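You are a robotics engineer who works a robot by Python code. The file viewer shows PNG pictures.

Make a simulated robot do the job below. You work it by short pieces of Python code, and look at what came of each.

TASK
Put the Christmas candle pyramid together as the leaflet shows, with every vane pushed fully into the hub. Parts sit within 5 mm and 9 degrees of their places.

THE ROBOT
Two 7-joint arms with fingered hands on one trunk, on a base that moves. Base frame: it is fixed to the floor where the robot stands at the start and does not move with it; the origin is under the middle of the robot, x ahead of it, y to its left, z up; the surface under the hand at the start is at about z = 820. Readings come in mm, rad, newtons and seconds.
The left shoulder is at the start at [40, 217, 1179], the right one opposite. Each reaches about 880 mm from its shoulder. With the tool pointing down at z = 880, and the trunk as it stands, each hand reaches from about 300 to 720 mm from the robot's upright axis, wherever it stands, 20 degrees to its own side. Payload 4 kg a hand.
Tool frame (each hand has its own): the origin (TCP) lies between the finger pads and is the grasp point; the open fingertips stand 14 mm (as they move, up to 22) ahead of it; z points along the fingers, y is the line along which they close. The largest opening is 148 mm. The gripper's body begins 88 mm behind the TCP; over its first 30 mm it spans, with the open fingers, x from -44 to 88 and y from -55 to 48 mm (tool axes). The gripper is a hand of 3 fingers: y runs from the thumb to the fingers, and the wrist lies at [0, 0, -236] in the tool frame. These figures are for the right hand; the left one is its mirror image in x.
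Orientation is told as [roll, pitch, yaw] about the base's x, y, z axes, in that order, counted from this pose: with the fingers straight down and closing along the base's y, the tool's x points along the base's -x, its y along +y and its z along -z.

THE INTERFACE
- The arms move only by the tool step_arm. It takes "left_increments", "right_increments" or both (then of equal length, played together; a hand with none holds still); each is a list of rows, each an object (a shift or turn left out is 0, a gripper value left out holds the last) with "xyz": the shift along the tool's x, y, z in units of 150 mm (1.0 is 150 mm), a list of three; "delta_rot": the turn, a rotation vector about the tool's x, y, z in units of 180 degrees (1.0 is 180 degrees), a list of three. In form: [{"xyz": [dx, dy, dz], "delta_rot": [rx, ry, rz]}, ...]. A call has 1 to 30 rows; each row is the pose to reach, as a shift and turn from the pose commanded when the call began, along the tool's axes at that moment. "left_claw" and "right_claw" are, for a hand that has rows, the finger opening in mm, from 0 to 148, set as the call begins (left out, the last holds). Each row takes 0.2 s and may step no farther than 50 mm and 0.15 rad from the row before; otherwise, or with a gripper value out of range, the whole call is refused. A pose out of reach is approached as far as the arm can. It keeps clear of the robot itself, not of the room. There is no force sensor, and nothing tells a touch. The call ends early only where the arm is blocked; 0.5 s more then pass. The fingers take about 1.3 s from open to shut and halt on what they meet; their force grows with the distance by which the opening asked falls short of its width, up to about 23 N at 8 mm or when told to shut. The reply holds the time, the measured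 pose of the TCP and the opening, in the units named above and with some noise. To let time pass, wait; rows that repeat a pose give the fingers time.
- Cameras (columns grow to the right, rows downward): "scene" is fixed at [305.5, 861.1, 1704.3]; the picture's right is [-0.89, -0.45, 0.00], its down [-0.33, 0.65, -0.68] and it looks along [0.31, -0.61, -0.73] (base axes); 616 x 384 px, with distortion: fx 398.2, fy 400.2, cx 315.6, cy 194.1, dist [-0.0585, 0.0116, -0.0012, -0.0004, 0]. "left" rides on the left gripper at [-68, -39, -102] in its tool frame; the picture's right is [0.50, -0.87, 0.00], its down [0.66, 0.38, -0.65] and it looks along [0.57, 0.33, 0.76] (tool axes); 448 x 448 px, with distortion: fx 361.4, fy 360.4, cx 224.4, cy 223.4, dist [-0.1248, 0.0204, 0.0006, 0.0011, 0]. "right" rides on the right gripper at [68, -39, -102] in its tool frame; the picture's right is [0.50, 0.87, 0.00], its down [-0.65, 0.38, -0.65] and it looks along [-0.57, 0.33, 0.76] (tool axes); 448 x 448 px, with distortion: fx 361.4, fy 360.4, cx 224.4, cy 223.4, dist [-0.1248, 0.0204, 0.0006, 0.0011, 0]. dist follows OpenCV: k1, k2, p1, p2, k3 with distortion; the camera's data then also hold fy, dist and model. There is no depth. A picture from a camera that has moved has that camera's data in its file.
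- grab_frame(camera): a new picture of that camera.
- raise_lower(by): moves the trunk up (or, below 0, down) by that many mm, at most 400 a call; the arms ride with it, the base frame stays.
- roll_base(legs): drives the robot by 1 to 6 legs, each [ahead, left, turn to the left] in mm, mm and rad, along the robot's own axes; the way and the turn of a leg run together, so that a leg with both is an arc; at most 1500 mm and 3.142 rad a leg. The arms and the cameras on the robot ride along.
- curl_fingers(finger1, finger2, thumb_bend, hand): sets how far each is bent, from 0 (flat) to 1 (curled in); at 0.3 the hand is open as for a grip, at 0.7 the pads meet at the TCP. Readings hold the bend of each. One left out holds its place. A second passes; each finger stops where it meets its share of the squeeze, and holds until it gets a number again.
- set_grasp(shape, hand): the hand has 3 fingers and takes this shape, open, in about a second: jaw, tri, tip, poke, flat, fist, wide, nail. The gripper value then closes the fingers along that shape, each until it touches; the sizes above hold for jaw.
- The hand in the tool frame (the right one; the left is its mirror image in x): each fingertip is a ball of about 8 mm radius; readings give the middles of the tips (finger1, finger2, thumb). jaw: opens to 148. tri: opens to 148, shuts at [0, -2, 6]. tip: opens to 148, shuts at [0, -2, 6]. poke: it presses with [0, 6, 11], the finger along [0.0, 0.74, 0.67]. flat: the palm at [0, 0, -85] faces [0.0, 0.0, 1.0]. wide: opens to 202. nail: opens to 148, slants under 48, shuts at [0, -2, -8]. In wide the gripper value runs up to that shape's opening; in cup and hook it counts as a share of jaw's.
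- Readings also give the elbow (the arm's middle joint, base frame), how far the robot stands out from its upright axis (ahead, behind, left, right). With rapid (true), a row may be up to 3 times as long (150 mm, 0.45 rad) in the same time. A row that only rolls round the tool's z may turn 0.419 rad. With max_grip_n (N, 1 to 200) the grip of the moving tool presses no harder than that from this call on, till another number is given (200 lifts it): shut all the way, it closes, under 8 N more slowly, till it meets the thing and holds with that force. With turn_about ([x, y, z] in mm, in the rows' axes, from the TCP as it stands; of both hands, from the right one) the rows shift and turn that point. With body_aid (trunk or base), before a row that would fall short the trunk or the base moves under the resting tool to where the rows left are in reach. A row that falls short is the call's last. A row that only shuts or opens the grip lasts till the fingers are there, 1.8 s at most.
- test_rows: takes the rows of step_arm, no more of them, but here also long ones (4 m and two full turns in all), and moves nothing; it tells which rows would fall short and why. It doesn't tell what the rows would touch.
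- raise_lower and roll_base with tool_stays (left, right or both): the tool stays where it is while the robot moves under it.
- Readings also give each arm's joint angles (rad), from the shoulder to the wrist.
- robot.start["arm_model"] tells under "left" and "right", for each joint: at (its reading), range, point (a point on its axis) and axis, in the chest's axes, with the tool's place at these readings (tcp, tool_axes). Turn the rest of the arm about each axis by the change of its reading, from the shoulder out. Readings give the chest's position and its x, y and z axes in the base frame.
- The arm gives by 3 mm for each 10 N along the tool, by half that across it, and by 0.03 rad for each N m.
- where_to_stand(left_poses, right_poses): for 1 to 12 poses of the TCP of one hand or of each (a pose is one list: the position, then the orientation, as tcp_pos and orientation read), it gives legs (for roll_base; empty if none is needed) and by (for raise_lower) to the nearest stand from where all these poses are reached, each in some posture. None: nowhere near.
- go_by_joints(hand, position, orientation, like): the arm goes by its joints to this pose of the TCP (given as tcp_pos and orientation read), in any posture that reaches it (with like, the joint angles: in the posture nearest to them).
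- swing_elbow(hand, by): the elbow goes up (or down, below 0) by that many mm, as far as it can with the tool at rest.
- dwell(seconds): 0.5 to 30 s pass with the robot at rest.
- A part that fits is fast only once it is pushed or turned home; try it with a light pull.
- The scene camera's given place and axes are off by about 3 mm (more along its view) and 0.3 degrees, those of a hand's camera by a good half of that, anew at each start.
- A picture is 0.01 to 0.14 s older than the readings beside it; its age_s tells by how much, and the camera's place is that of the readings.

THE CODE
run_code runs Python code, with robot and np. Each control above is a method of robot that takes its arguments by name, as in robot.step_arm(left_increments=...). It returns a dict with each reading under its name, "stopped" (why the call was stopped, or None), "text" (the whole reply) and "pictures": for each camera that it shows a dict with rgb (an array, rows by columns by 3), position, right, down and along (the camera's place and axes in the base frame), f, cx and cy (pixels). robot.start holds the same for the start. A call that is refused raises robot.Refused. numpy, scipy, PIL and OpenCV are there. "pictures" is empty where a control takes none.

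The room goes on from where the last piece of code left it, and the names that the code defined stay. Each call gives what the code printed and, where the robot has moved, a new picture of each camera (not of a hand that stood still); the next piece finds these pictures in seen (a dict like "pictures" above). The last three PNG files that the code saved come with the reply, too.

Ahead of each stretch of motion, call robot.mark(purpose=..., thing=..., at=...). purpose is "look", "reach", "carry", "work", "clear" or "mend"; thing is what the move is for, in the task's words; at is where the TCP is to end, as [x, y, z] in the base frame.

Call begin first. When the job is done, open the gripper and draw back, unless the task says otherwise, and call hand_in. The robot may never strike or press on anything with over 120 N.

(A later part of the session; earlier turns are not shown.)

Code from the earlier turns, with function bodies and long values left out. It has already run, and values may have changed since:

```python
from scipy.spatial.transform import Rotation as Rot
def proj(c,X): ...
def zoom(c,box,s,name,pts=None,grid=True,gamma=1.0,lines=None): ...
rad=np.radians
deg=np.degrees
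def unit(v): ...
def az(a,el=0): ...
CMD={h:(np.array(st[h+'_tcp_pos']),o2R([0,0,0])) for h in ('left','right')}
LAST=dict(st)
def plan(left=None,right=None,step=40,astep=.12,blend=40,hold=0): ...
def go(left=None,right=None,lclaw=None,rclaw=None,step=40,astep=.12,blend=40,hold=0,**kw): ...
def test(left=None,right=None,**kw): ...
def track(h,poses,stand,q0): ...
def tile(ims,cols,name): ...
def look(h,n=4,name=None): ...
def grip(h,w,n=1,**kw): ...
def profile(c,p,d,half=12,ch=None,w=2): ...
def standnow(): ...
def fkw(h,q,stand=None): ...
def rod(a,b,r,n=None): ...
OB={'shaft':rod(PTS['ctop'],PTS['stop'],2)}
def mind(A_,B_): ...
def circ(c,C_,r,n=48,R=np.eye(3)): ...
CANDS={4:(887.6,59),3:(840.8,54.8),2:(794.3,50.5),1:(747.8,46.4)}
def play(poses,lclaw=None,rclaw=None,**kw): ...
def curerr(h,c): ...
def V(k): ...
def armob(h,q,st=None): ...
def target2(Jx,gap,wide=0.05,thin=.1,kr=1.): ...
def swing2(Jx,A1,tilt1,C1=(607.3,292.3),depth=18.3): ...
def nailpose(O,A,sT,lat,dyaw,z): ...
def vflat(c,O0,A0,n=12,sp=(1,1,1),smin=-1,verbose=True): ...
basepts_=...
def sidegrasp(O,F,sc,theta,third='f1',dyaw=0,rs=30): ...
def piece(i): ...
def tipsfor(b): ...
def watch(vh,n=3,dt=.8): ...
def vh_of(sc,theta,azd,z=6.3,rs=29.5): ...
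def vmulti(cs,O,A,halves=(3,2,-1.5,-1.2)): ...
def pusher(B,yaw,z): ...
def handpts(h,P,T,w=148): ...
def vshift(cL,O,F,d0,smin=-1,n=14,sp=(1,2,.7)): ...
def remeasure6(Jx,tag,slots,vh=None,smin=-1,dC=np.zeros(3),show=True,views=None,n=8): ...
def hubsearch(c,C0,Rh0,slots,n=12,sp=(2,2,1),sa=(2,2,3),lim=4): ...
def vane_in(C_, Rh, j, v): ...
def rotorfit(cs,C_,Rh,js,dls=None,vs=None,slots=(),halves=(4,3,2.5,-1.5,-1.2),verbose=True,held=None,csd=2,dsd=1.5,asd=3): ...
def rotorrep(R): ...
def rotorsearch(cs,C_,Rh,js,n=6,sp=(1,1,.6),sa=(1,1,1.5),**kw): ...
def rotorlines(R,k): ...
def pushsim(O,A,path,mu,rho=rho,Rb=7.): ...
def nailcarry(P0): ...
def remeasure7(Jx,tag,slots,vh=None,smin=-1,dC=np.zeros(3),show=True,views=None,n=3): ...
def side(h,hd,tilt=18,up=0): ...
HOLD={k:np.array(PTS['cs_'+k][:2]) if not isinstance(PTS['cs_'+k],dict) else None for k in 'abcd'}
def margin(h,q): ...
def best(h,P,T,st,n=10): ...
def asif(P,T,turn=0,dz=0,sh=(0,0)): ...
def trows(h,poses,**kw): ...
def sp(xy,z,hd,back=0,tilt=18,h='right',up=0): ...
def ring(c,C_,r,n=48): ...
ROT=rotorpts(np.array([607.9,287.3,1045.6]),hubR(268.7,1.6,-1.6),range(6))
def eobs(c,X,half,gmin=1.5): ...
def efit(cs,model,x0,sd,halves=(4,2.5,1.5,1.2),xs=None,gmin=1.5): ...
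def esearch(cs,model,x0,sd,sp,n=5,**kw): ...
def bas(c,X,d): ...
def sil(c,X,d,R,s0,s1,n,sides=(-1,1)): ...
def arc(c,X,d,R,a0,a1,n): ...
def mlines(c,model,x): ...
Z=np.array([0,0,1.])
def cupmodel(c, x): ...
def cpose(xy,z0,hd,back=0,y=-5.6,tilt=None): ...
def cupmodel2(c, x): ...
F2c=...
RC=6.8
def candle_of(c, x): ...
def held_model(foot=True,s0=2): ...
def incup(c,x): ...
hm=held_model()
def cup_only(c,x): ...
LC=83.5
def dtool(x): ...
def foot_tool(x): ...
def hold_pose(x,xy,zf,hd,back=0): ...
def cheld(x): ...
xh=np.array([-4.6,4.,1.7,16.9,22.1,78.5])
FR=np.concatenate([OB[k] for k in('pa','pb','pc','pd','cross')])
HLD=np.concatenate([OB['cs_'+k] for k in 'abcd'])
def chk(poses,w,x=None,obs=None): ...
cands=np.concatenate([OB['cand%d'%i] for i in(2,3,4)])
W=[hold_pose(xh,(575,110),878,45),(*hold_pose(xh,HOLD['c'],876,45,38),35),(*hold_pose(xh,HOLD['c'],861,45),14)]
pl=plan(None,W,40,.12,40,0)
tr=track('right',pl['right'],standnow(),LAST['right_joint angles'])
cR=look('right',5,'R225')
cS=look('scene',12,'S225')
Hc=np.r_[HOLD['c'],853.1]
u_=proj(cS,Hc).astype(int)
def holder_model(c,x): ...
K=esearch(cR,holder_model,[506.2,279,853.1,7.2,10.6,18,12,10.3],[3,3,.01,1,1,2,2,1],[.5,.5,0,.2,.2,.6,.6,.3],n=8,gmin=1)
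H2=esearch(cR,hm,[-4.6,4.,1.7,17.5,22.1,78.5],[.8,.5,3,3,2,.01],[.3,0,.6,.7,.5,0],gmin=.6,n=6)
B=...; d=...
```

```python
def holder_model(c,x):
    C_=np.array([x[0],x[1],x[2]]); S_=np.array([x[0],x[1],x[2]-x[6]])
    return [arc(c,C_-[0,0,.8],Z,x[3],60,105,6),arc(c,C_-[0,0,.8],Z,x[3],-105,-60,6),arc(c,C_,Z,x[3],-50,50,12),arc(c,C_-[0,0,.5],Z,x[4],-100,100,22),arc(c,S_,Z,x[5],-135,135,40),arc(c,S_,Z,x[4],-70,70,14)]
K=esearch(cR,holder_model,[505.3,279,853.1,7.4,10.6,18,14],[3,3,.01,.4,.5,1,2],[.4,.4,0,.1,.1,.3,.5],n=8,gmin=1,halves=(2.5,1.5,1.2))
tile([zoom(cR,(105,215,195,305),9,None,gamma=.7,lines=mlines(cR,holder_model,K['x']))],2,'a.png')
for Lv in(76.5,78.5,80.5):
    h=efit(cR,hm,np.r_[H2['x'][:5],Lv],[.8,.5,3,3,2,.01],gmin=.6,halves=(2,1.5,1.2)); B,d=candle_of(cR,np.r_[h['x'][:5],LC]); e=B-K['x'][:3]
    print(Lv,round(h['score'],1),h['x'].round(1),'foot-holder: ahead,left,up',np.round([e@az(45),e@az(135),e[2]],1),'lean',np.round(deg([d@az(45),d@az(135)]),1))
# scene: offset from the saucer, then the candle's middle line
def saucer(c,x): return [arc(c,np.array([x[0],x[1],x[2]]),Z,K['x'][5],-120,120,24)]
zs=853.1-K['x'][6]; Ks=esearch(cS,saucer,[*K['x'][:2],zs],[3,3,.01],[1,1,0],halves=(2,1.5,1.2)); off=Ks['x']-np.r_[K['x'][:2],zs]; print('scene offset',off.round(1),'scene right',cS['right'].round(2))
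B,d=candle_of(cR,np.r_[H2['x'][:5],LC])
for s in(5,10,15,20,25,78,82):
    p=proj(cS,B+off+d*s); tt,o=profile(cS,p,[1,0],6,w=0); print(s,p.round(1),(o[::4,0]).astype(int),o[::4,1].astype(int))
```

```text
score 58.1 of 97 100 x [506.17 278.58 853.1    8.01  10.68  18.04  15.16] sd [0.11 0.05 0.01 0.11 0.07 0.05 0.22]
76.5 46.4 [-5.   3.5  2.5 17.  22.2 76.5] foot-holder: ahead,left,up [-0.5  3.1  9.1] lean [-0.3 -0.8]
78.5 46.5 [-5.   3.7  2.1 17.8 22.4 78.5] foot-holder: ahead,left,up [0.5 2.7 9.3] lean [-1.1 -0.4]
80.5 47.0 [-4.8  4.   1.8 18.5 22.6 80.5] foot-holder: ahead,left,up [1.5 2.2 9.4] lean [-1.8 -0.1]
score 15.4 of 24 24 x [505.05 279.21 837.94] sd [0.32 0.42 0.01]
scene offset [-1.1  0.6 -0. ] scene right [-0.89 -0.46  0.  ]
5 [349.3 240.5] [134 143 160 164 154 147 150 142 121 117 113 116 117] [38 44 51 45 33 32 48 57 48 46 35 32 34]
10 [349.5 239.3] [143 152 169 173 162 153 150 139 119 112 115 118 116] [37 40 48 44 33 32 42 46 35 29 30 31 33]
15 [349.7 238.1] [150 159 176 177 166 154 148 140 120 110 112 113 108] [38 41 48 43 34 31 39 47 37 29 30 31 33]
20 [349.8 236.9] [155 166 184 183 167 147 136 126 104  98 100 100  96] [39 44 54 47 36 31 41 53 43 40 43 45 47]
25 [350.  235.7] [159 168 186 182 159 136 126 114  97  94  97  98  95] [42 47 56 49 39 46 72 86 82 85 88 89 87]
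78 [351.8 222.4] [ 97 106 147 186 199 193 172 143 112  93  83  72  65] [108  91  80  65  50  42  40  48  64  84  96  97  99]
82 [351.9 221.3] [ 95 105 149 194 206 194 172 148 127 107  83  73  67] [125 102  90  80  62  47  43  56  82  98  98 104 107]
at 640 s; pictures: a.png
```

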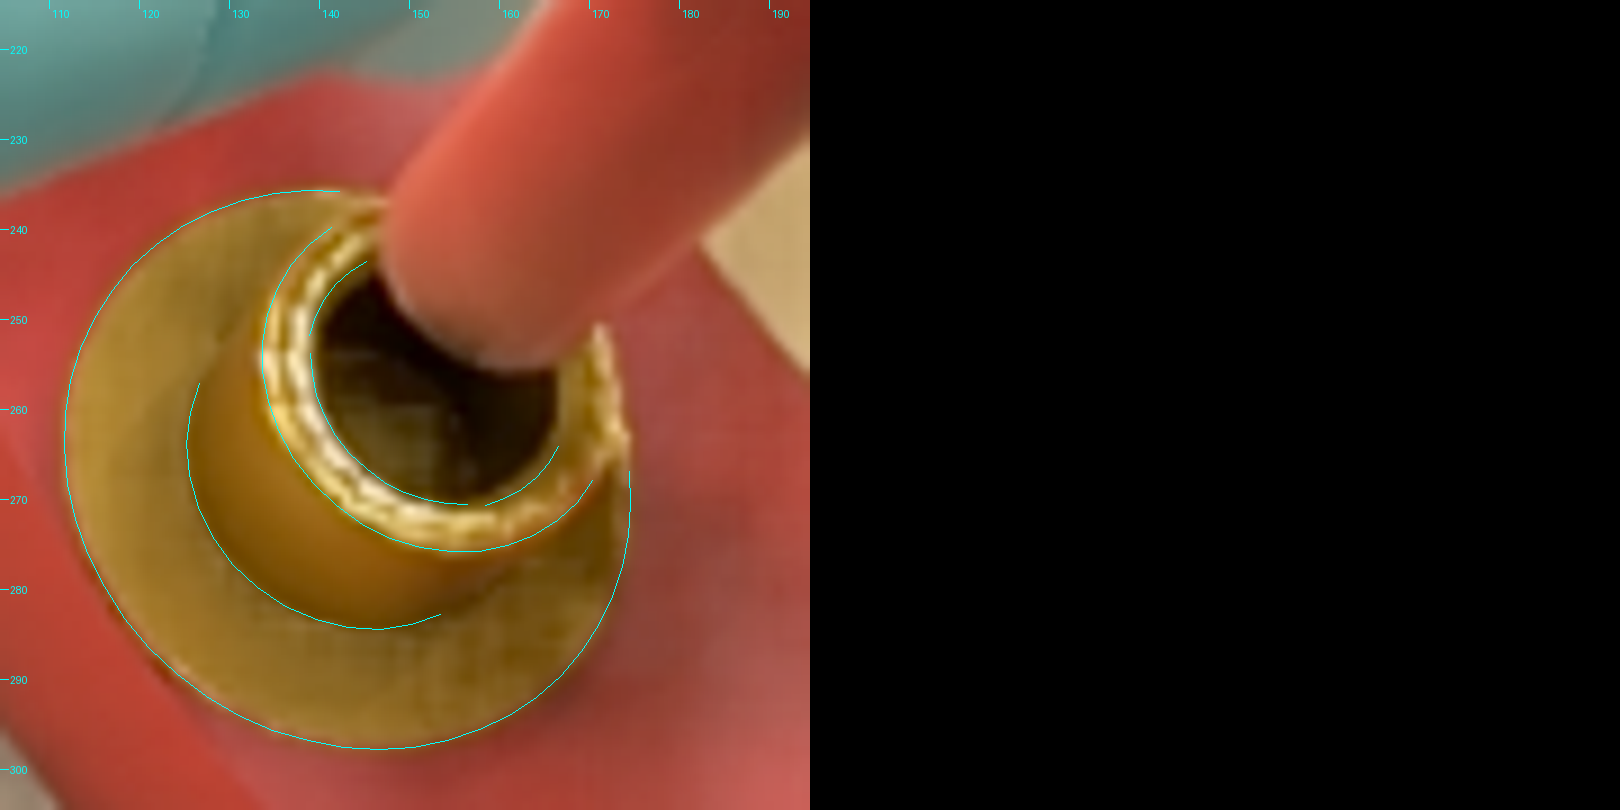

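```python
def hm2(c,x):
    C_=np.array([x[0],x[1],x[2]]); S_=C_-[0,0,15.0]
    return [arc(c,C_-[0,0,.5],Z,10.6*x[3],-100,100,16),arc(c,S_,Z,17.9*x[3],-135,135,40),arc(c,S_,Z,10.6*x[3],-70,70,12)]
ims=[];rays_={}
for k,vs_ in(('a',('R217','R218','R225','R213')),('b',('R215','R216')),('c',('R225',))):
    for v in vs_:
        c=V(v); p=proj(c,np.r_[HOLD[k],845])
        if not(20<p[0]<428 and 20<p[1]<428): continue
        f=esearch(c,hm2,[*HOLD[k],854,1],[3,3,.01,.03],[1.5,1.5,0,0],n=6,gmin=1,halves=(3,2,1.5,1.2)); X=f['x'][:3]-[0,0,15]
        rays_.setdefault(k,[]).append((c['position'],unit(X-c['position']),f['score'])); print(k,v,c['position'].round(0),unit(X-c['position']).round(2))
        ims.append(zoom(c,(p[0]-40,p[1]-40,p[0]+40,p[1]+40),5,None,grid=False,lines=mlines(c,hm2,f['x'])))
tile(ims,4,'a.png')
for k,rs in rays_.items():
    if len(rs)>2:
        A_=sum(np.eye(3)-np.outer(r[1],r[1]) for r in rs[:3]); b_=sum((np.eye(3)-np.outer(r[1],r[1]))@r[0] for r in rs[:3]); X=np.linalg.solve(A_,b_); print(k,X.round(1),[np.linalg.norm(np.cross(X-r[0],r[1])).round(1) for r in rs])
```

```text
score 45.1 of 67 68 x [616.78 190.15 854.     1.01] sd [0.06 0.09 0.01 0.  ]
a R217 [ 650.   91. 1151.] [-0.1   0.3  -0.95]
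score 45.3 of 66 68 x [618.39 192.98 854.     1.01] sd [0.06 0.08 0.01 0.  ]
a R218 [ 649.  109. 1148.] [-0.1   0.26 -0.96]
score 42.1 of 68 68 x [617.75 190.54 854.     1.01] sd [0.09 0.06 0.01 0.  ]
a R225 [ 417.  247. 1017.] [ 0.73 -0.21 -0.65]
score 24.5 of 52 68 x [616.6  191.85 854.     1.01] sd [0.1  0.13 0.01 0.01]
a R213 [ 614.  149. 1186.] [ 0.01  0.12 -0.99]
score 49.0 of 64 68 x [705.75 302.25 854.     1.01] sd [0.06 0.08 0.01 0.  ]
b R215 [ 730.  224. 1177.] [-0.07  0.22 -0.97]
score 47.5 of 63 68 x [705.7  302.23 854.     1.01] sd [0.07 0.08 0.01 0.  ]
b R216 [ 730.  224. 1177.] [-0.07  0.23 -0.97]
score 45.8 of 66 68 x [505.68 278.39 854.     1.  ] sd [0.06 0.04 0.01 0.  ]
c R225 [ 417.  247. 1017.] [ 0.44  0.16 -0.89]
a [617.5 191.2 839.5] [np.float64(1.3), np.float64(1.9), np.float64(0.6), np.float64(1.1)]
at 640 s; pictures: a.png
```

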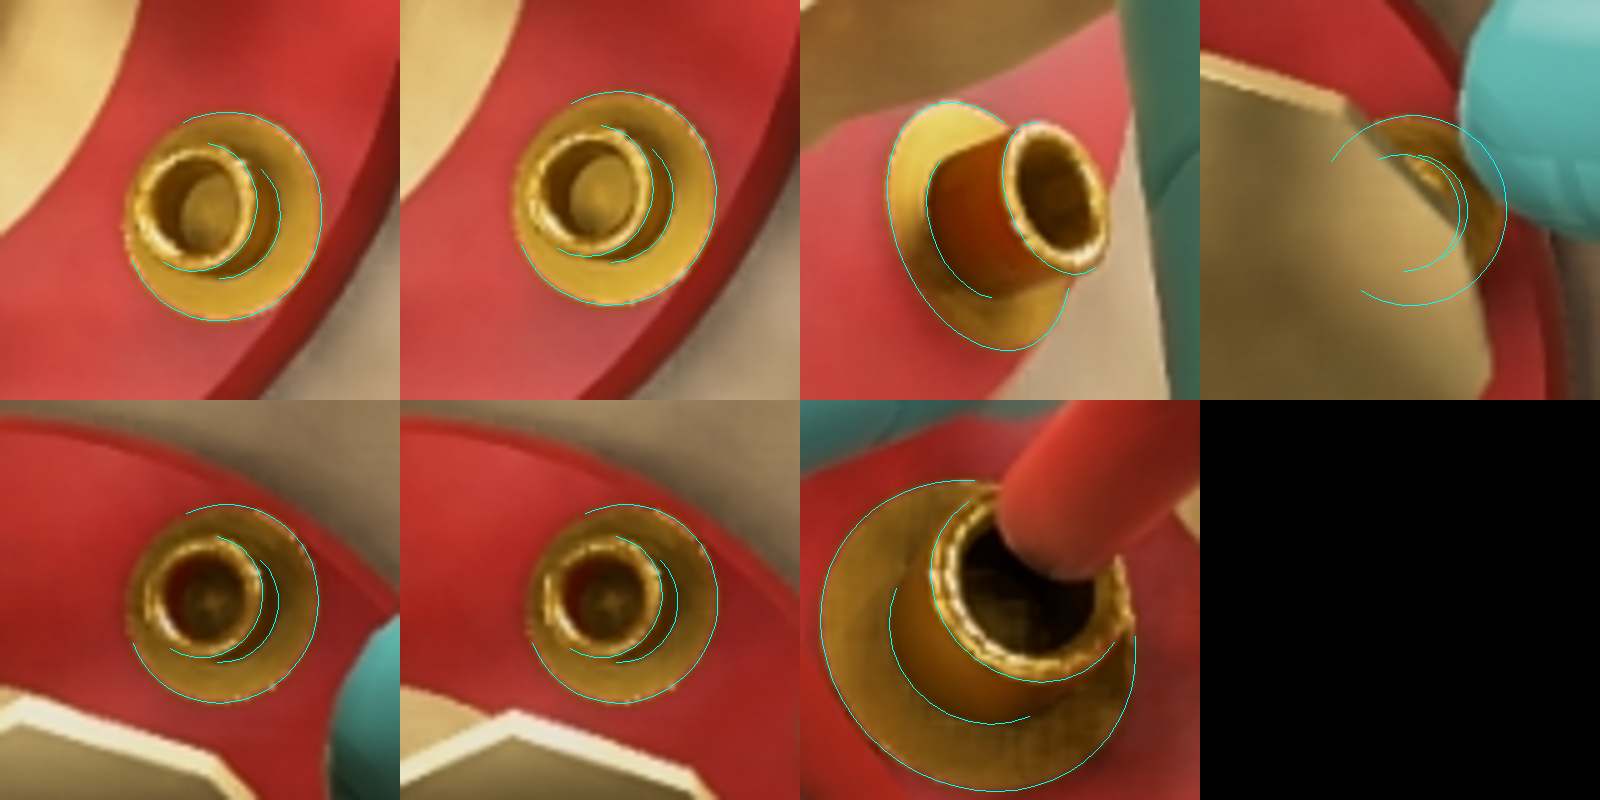

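```python
def movefoot(c,Bw,dxyz,hd,lean=(0,0)):
    # shift the foot by (ahead,left,up) and lean the top by (ahead,left) degrees
    Rw=Rot.from_rotvec(np.cross(Z,az(hd)*rad(lean[0])+az(hd+90)*rad(lean[1]))).as_matrix(); P,T=CMD['right']
    Pn=Bw+az(hd)*dxyz[0]+az(hd+90)*dxyz[1]+Z*dxyz[2]+Rw@(c['P']-Bw); return P+Pn-c['P'],Rw@T
B,d=candle_of(cR,np.r_[H2['x'][:5],LC])
P1,T1=movefoot(cR,B,(-2.7,-1.5,-3),45,(1.4,.2))
robot.mark(purpose='carry',thing='candle',at=P1.tolist())
go(right=[(P1,T1,2.5)])
def cmeasure(tag,k,hd,x,Lvs=(78.5,81,83.5),scene=True,zt=854.3,foot=True,show=True):
    global cR,cS
    cR=look('right',5,'R%s'%tag)
    f=esearch(cR,hm2,[*HOLD[k],zt,1],[3,3,.01,.01],[1.2,1.2,0,0],n=6,gmin=1,halves=(3,2,1.5,1.2)); Hc=f['x'][:3]
    m=held_model(foot); h0=esearch(cR,m,np.r_[x[:5],81],[.8,.5,3,3,2,.01],[.3,0,.6,.7,.5,0],gmin=.6,n=6); out={}
    for Lv in Lvs:
        xs=h0['x']+np.array([.06,.14,-.18,.36,.08,1])*(Lv-81)
        h=efit(cR,m,xs,[.8,.5,3,3,2,.01],gmin=.6,halves=(1.5,1.2)); B,d=candle_of(cR,h['x']); e=B-Hc; out[Lv]=(h['x'],B,d)
        print(Lv,round(h['score'],1),h['x'].round(1),'foot-holder ahead,left,up',np.round([e@az(hd),e@az(hd+90),e[2]],1),'lean',np.round(deg([d@az(hd),d@az(hd+90)]),1))
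    ims=[zoom(cR,(105,205,195,300),8,None,gamma=.7),zoom(cR,(105,205,195,300),8,None,gamma=.7,lines=mlines(cR,m,h0['x'])+mlines(cR,hm2,f['x'])+[circ(cR,Hc,7.5)])]
    if scene:
        cS=look('scene',16,'S%s'%tag); u_=proj(cS,Hc).astype(int); bx=(u_[0]-18,u_[1]-28,u_[0]+18,u_[1]+10); B,d=out[81][1:]
        Ks=esearch(cS,saucer,[*Hc[:2],zt-15],[3,3,.01],[1,1,0],halves=(2,1.5,1.2)); off=Ks['x']-Hc+[0,0,15]
        ims+=[zoom(cS,bx,20,None),zoom(cS,bx,20,None,lines=[circ(cS,Hc+off,10.6),circ(cS,Ks['x'],18)]+[proj(cS,l) for l in sil(cS,B+off,d,RC,0,80,2)])]
    if show: tile(ims,2,'a.png')
    return Hc,out
Hc,o=cmeasure(226,'c',45,H2['x'])
```

```text
score 42.2 of 68 68 x [504.8 279.2 854.3   1. ] sd [0.05 0.04 0.01 0.  ]
score 55.2 of 87 88 x [-4.93  3.79  1.68 18.79 22.84 81.  ] sd [0.09 0.2  0.06 0.11 0.16 0.01]
78.5 54.5 [-5.1  3.4  2.1 17.9 22.7 78.5] foot-holder ahead,left,up [-0.6 -1.6  9.8] lean [ 0.3 -0. ]
81 55.1 [-4.9  3.8  1.7 18.8 22.8 81. ] foot-holder ahead,left,up [ 0.6 -2.2  7.3] lean [-0.6  0.4]
83.5 54.5 [-4.8  4.1  1.3 19.6 23.  83.5] foot-holder ahead,left,up [ 1.8 -2.8  4.9] lean [-1.4  0.8]
score 10.0 of 24 24 x [500.56 276.04 839.3 ] sd [0.39 0.52 0.01]
at 641 s; pictures: scene, right, a.png
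```

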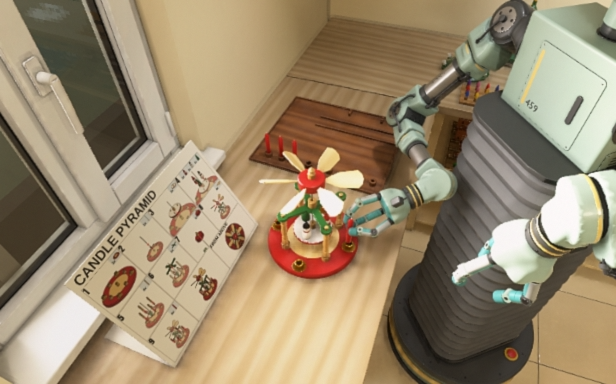

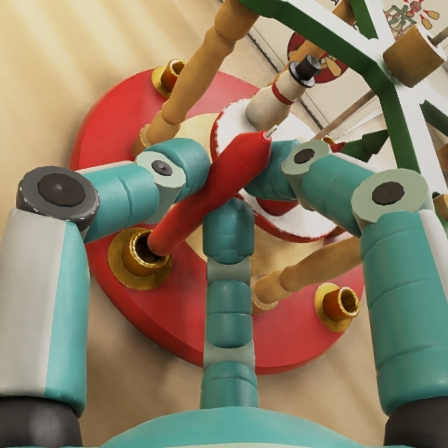

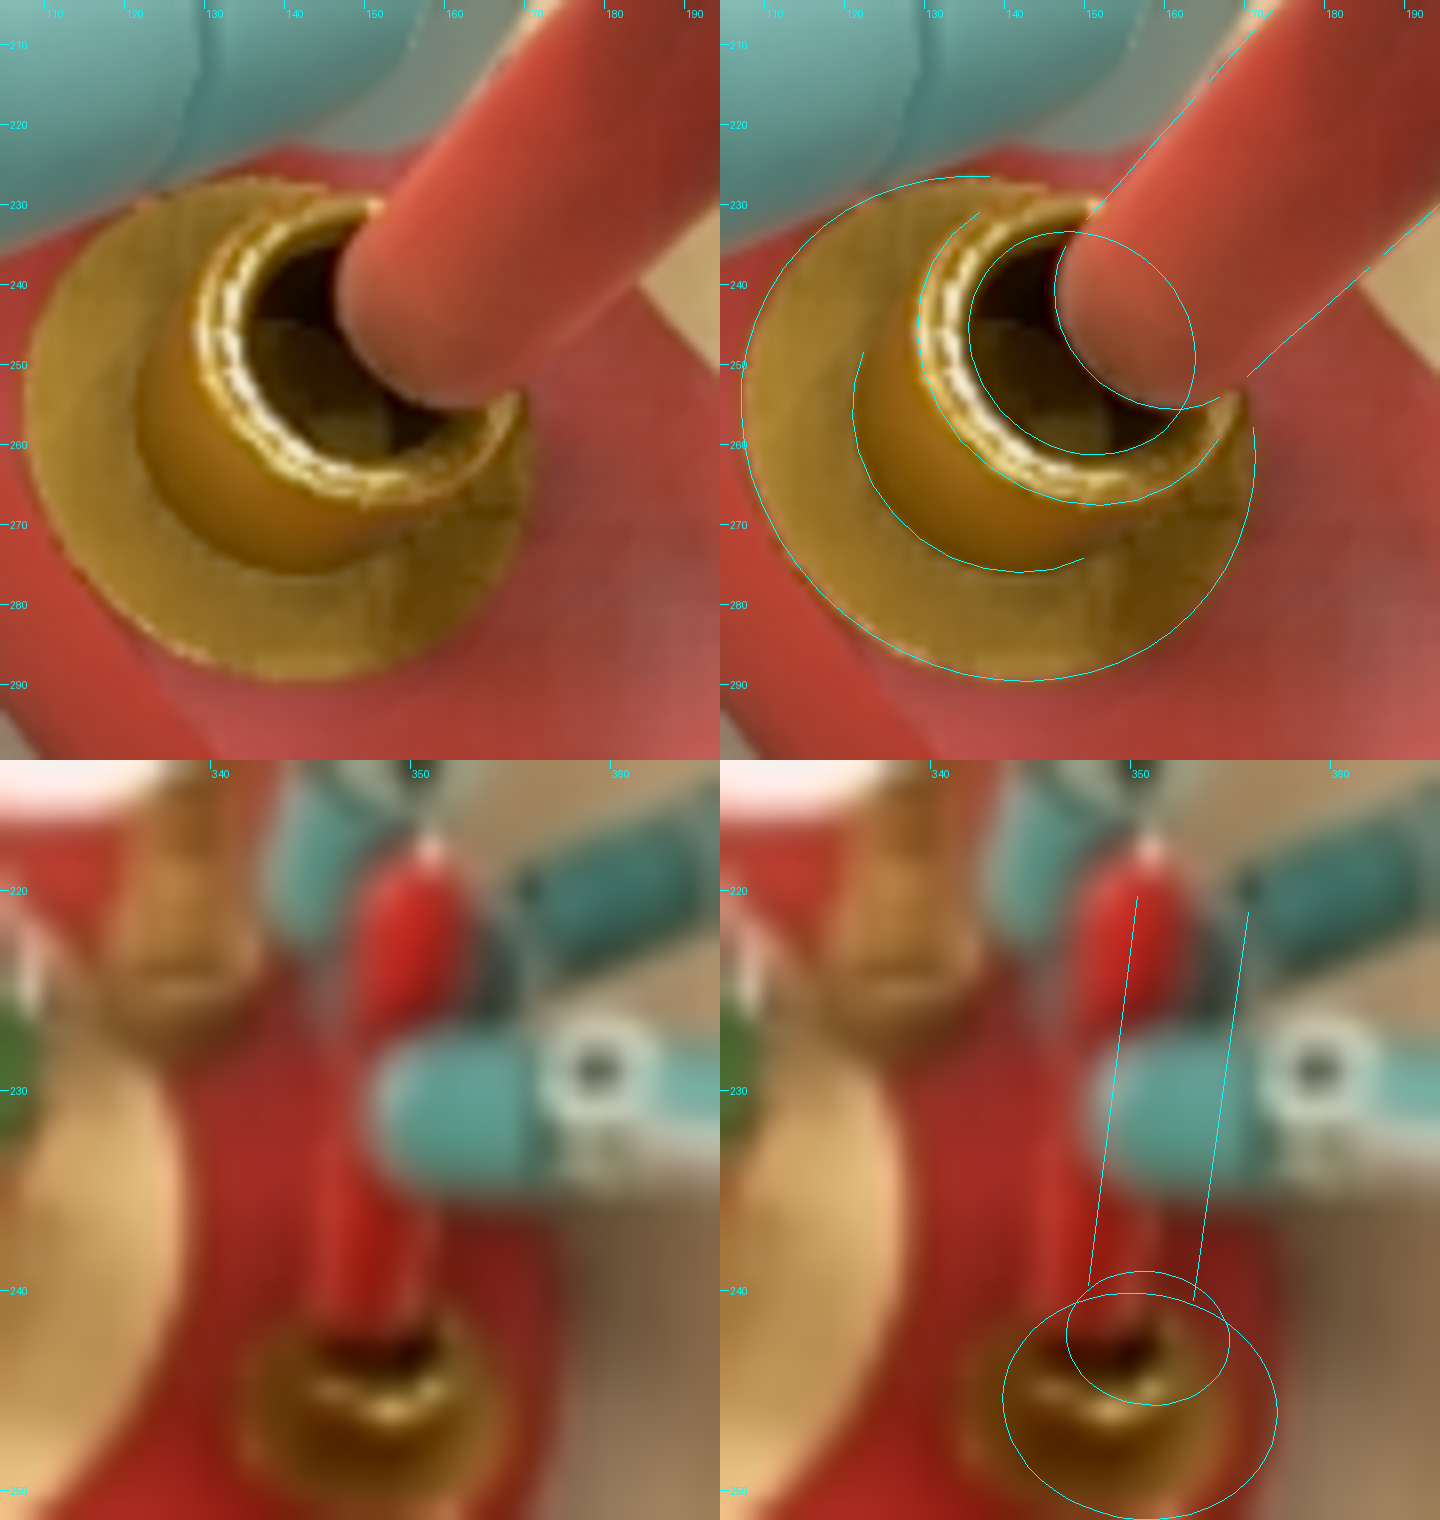

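```python
print(curerr('right',cR).round(1))
x_,B,d=o[81]
P1,T1=movefoot(cR,B,(-1.1,2.3,-3.7),45,(0,0))
robot.mark(purpose='carry',thing='candle',at=P1.tolist())
go(right=[(P1,T1,2.5)])
def saucer_off(cS,Hc,zt=854.3):
    Ks=efit(cS,saucer,[505.3,279.5,zt-15] if False else [*(Hc[:2]+SOFF),zt-15],[1.5,1.5,.01],halves=(1.5,1.2)); return Ks
Hc,o=cmeasure(227,'c',45,x_); print(curerr('right',cR).round(1))
```

```text
[ 1.1 -0.5  0.4]
score 45.5 of 68 68 x [505.48 279.31 854.3    1.  ] sd [0.05 0.04 0.01 0.  ]
score 49.1 of 86 88 x [-5.05  3.59  1.59 18.89 23.06 81.  ] sd [0.09 0.2  0.06 0.11 0.16 0.01]
78.5 51.0 [-5.2  3.2  2.  18.  22.9 78.5] foot-holder ahead,left,up [-1.5  0.9  6.1] lean [ 0.3 -0.1]
81 48.4 [-5.   3.6  1.6 18.9 23.1 81. ] foot-holder ahead,left,up [-0.2  0.3  3.7] lean [-0.6  0.4]
83.5 46.0 [-4.9  3.9  1.2 19.7 23.2 83.5] foot-holder ahead,left,up [ 1.  -0.2  1.2] lean [-1.4  0.7]
score 16.4 of 24 24 x [504.72 279.96 839.3 ] sd [0.31 0.41 0.01]
[ 1.2  0.6 -0.1]
at 642 s; pictures: scene, right, a.png
```

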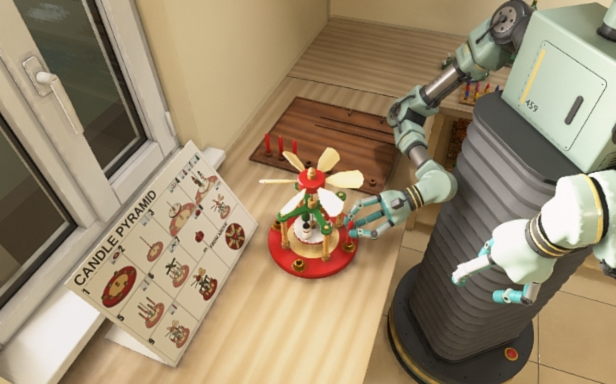

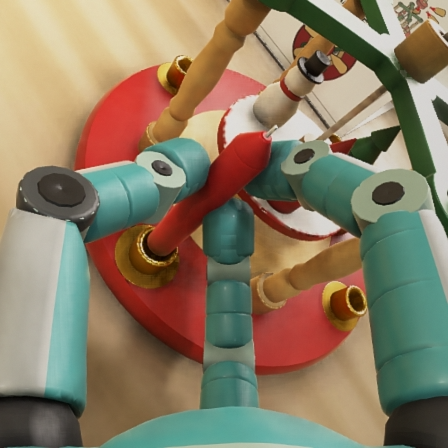

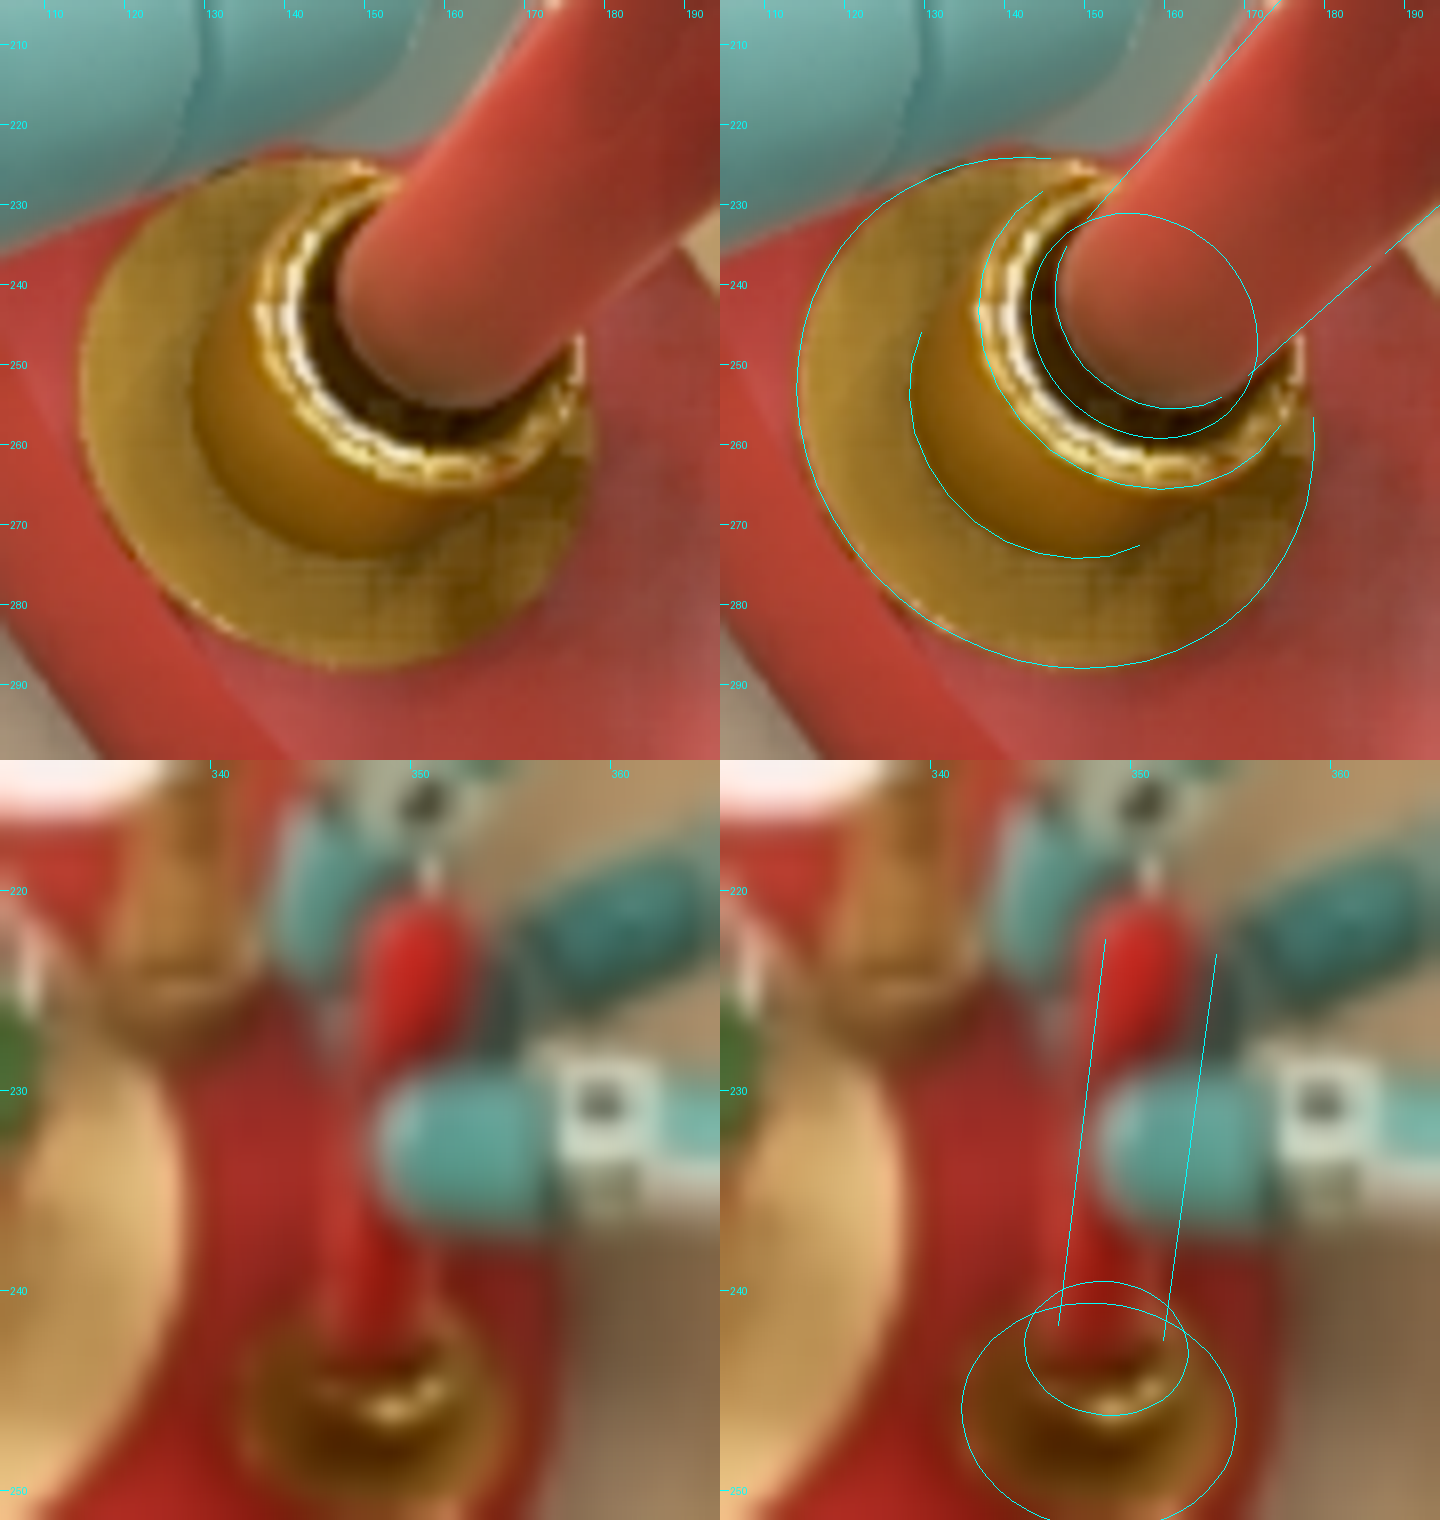

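```python
x_,B,d=o[81]
P1,T1=movefoot(cR,B,(-.5,0,-1.5),45); P2,_=movefoot(cR,B,(-.5,0,-7.5),45)
robot.mark(purpose='carry',thing='candle',at=P2.tolist())
go(right=[(P1,T1,1.5),(P2,T1,2)],blend=.1)
Hc,o=cmeasure(228,'c',45,x_,Lvs=(81,),foot=False,scene=False); print(curerr('right',cR).round(1))
```

```text
score 38.9 of 65 68 x [504.89 278.05 854.3    0.99] sd [0.06 0.05 0.01 0.  ]
score 36.6 of 56 58 x [-5.33  3.34  2.07 18.05 22.99 81.  ] sd [0.13 0.28 0.26 0.52 0.19 0.01]
81 35.9 [-5.4  3.3  2.1 18.  23.  81. ] foot-holder ahead,left,up [-1.6  2.2 -4.8] lean [ 0.4 -0.2]
[ 0.6  1.  -0.6]
at 644 s; pictures: scene, right, a.png
```

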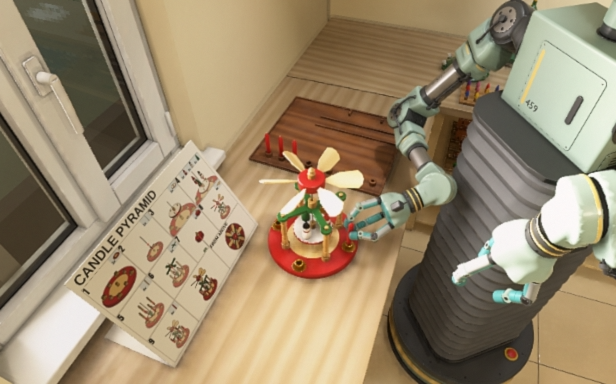

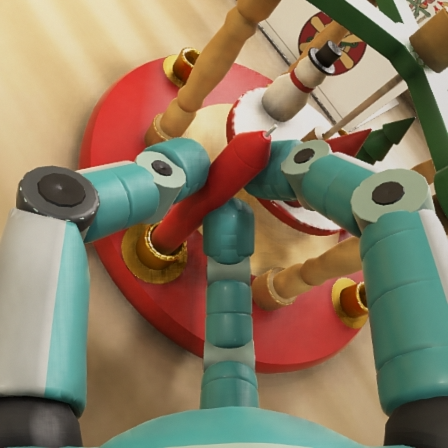

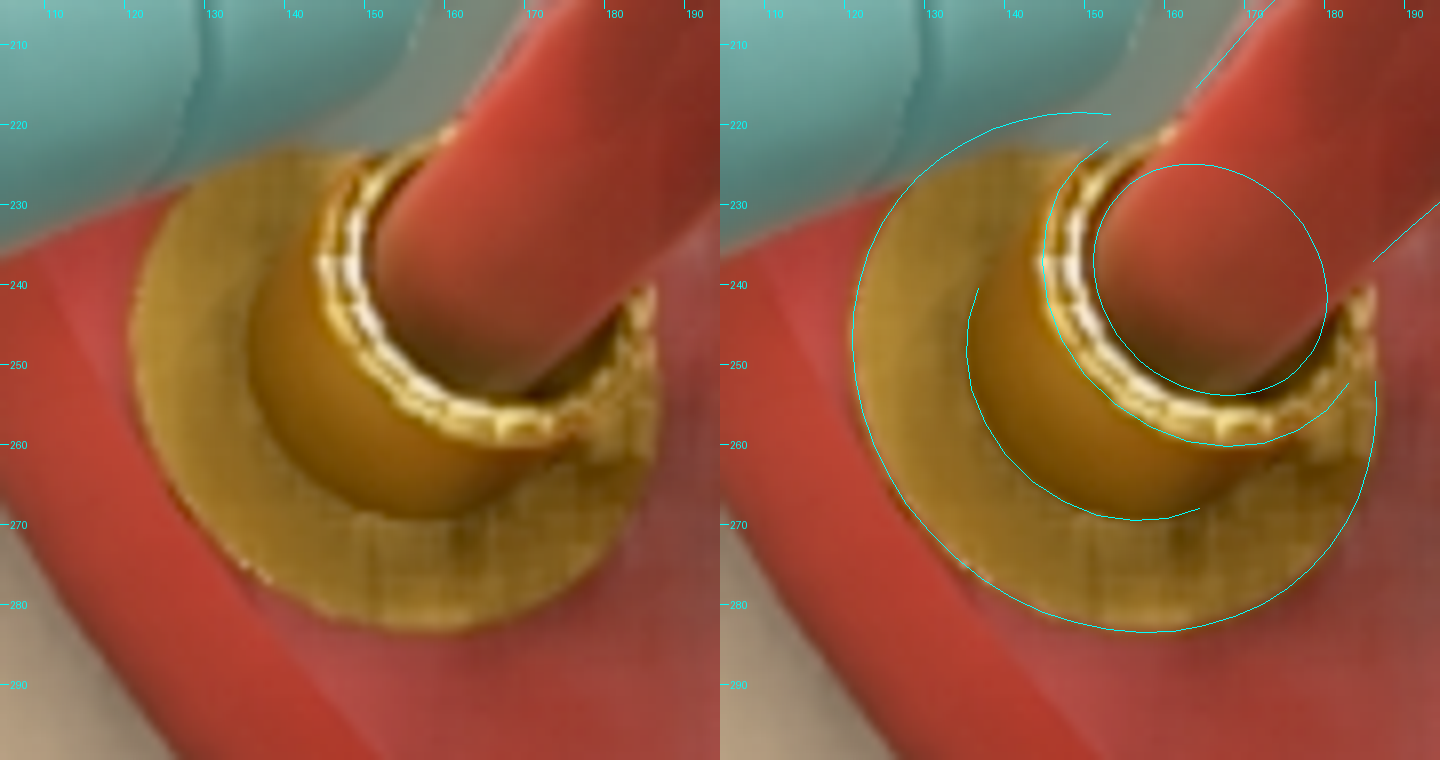

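```python
x_,B,d=o[81]; cA=cR
P2,T2=movefoot(cR,B,(0,-.7,-10.5),45)
robot.mark(purpose='carry',thing='candle',at=P2.tolist())
go(right=[(P2,T2,2.6)])
Hc,o=cmeasure(229,'c',45,x_,Lvs=(81,),foot=False,scene=False); print(curerr('right',cR).round(1),LAST['right_fingertips'])
tile([zoom(cA,(125,110,295,280),5,None,gamma=.7),zoom(cR,(125,110,295,280),5,None,gamma=.7)],2,'a.png')
```

```text
score 36.2 of 62 68 x [505.02 278.68 854.3    1.  ] sd [0.05 0.05 0.01 0.  ]
score 36.6 of 57 58 x [-5.22  3.76  1.76 18.67 23.67 81.  ] sd [0.13 0.28 0.26 0.54 0.19 0.01]
81 35.1 [-5.3  3.7  2.  18.4 23.6 81. ] foot-holder ahead,left,up [ -2.    1.1 -12.4] lean [-0.3 -0. ]
[-0.9  0.3  1.3] [[12.1, 6.5, 4.2], [-10.5, 7.4, 4.6], [0.0, -15.6, 5.9]]
at 647 s; pictures: scene, right, a.png
```

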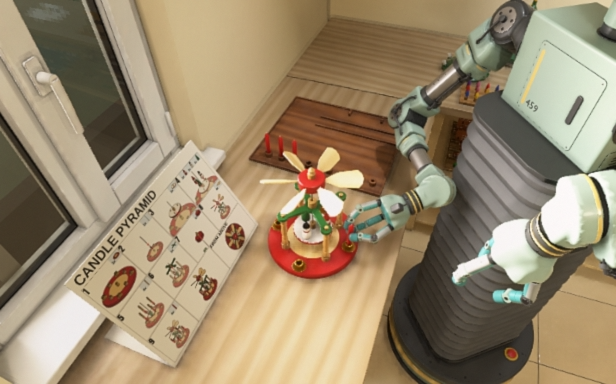

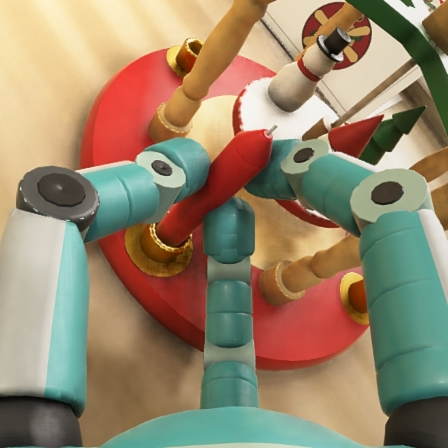

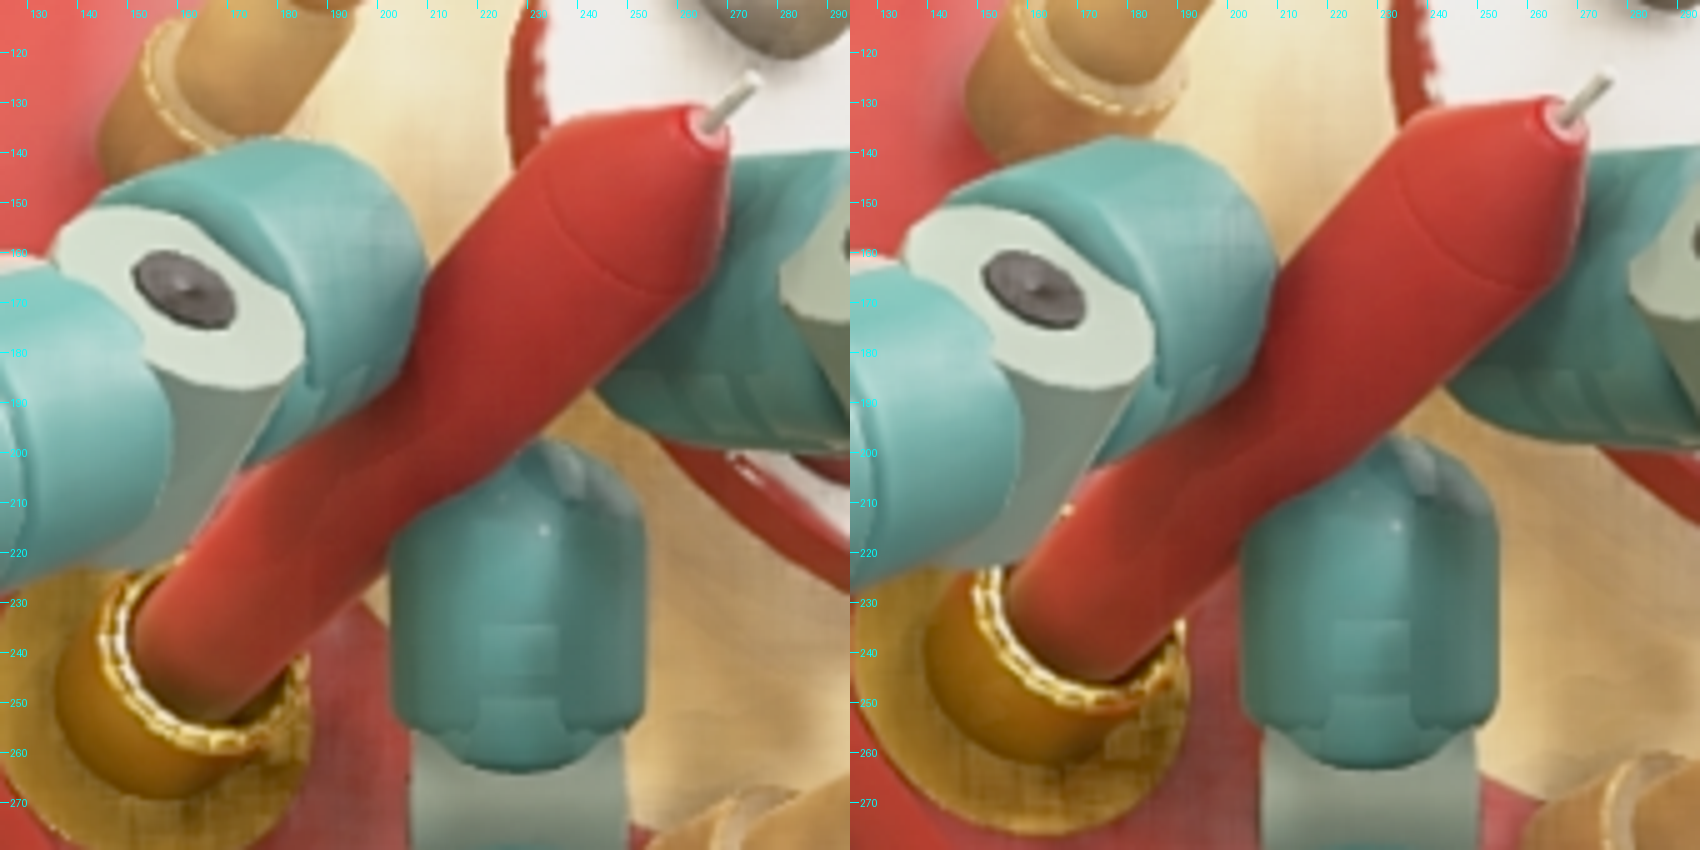

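```python
def cupfront(c,x):
    C_=np.array([x[0],x[1],841.8]); return [arc(c,C_,Z,11.88,-70,70,14),arc(c,np.r_[x[:2],826.4],Z,11.88,-80,80,18)]
CP={}
for k in(1,2,3,4):
    f=esearch(V('R221'),cupfront,np.array(CANDS[k])+[-2,0],[3,3],[.7,.7],n=4,gmin=.6,halves=(2.5,1.5,1.2)); CP[k]=f['x']
def candob(xy,z0): return rod(np.r_[xy[:2],z0+5],np.r_[xy[:2],z0+92],7,14)
PLACED=candob(HOLD['c'],840)
P0,T0=CMD['right']; c2=np.array([792.4,50.8])
Pg,Tg=cpose(c2,887,55); Pb,_=cpose(c2,895,55,30)
W=[(P0-az(45)*42+[0,0,8],T0,14),(np.array([520,125,930.]),T0,40),(np.array([690,0,915.]),Tg,40),(Pb,Tg,25),(Pg,Tg,9)]
pl=plan(None,W,40,.12,30,0); chk(pl['right'],46,obs=dict(rot=ROT,frame=FR,hold=HLD,cands=cands,placed=PLACED)); test(right=W,blend=30)
print([round((lambda H:(H[:,2]-H[:,3]).min())(handpts('right',*p,46))) for p in pl['right']])
```

```text
score 23.8 of 32 32 x [745.43  45.82] sd [0.07 0.08]
score 11.4 of 25 32 x [792.13  49.92] sd [0.15 0.16]
score 15.2 of 22 32 x [838.68  54.03] sd [0.18 0.16]
score 12.6 of 24 32 x [884.73  58.57] sd [0.23 0.15]
rot 68 [68, 69, 72, 77, 91, 88, 92, 101, 120, 140, 158, 181, 192, 192, 195, 196, 194, 191, 188, 187]
frame 26 [26, 29, 35, 39, 39, 58, 77, 91, 113, 138, 168, 196, 200, 198, 197, 195, 191, 186, 182, 181]
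hold 18 [18, 26, 37, 56, 76, 103, 109, 111, 110, 119, 138, 160, 167, 169, 174, 177, 176, 173, 171, 170]
cands 5 [327, 329, 331, 325, 298, 273, 245, 210, 175, 142, 112, 86, 64, 43, 24, 13, 8, 5, 5, 6]
placed 4 [4, 6, 15, 34, 51, 81, 113, 139, 168, 200, 234, 268, 284, 294, 304, 309, 308, 306, 304, 304]
20 rows: every row is in reach
right fingertips at the last pose, as now bent (base frame): [[804.0, 46.0, 899.0], [800.0, 40.0, 878.0], [784.0, 57.0, 887.0]]
[855, 858, 860, 865, 872, 879, 884, 882, 879, 876, 873, 869, 864, 859, 854, 850, 847, 845, 843, 842]
at 647 s; pictures: scene
```

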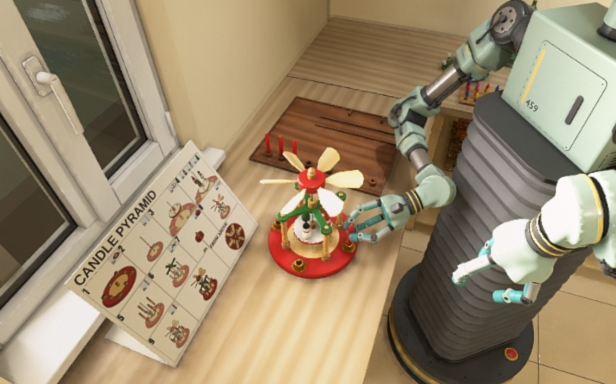

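```python
robot.mark(purpose='clear',thing='candle',at=(P0-az(45)*42+[0,0,8]).tolist())
grip('right',50,max_grip_n=15)
c2=np.array([792.6,50.7]); Pg,Tg=cpose(c2,887,55,y=-4.8); Pb,_=cpose(c2,895,55,30,y=-5.8)
W[-2:]=[(Pb,Tg,25),(Pg,Tg,9)]
pl=plan(None,W,40,.12,30,0)
play({'right':pl['right'][:4]}); cX=look('right',2,'R230')
robot.mark(purpose='reach',thing='candle',at=Pg.tolist())
play({'right':pl['right'][4:]})
cR=look('right',5,'R231'); print(LAST['right_fingertips'],curerr('right',cR).round(1))
def pickfit(c,xy):
    x0=np.r_[xy,F2c['x'][2:5],0,0,0,0,F2c['x'][9:13]]
    f=esearch(c,cupmodel,x0,[3,3,.01,.05,.05,.3,.3,.3,.3,.05,1,1,.1],[1,1]+[0]*11,gmin=.6,n=5); x=f['x']
    X=np.array([x[0]+x[5],x[1]+x[6],887]); print('candle in tool',(c['T'].T@(X-c['P'])).round(1)); return f,X
f,X=pickfit(cR,c2)
tile([zoom(cX,(0,0,448,448),2,None,grid=False),zoom(cR,(100,80,324,304),4,None,gamma=.8,lines=mlines(cR,cupmodel,f['x']))],2,'a.png')
```

```text
right width 49.1 [[28.4, 15.4, 5.6], [-28.0, 17.1, 5.3], [-0.3, -32.8, 6.0]] [0.57, 0.57, 0.57] t 648.1
[[28.0, 17.3, 6.0], [-28.0, 17.1, 5.3], [-0.3, -32.8, 6.0]] [ 0.2 -0.4  0.3]
score 76.0 of 135 138 x [793.13  51.62 841.84  11.88   8.14  -0.01   0.12  -0.15  -0.21   6.77 910.57 918.34   2.1 ] sd [0.05 0.04 0.01 0.03 0.04 0.24 0.17 0.22 0.16 0.03 0.31 0.3  0.1 ]
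candle in tool [ 0.2 -5.3  6.8]
at 654 s; pictures: scene, right, a.png
```

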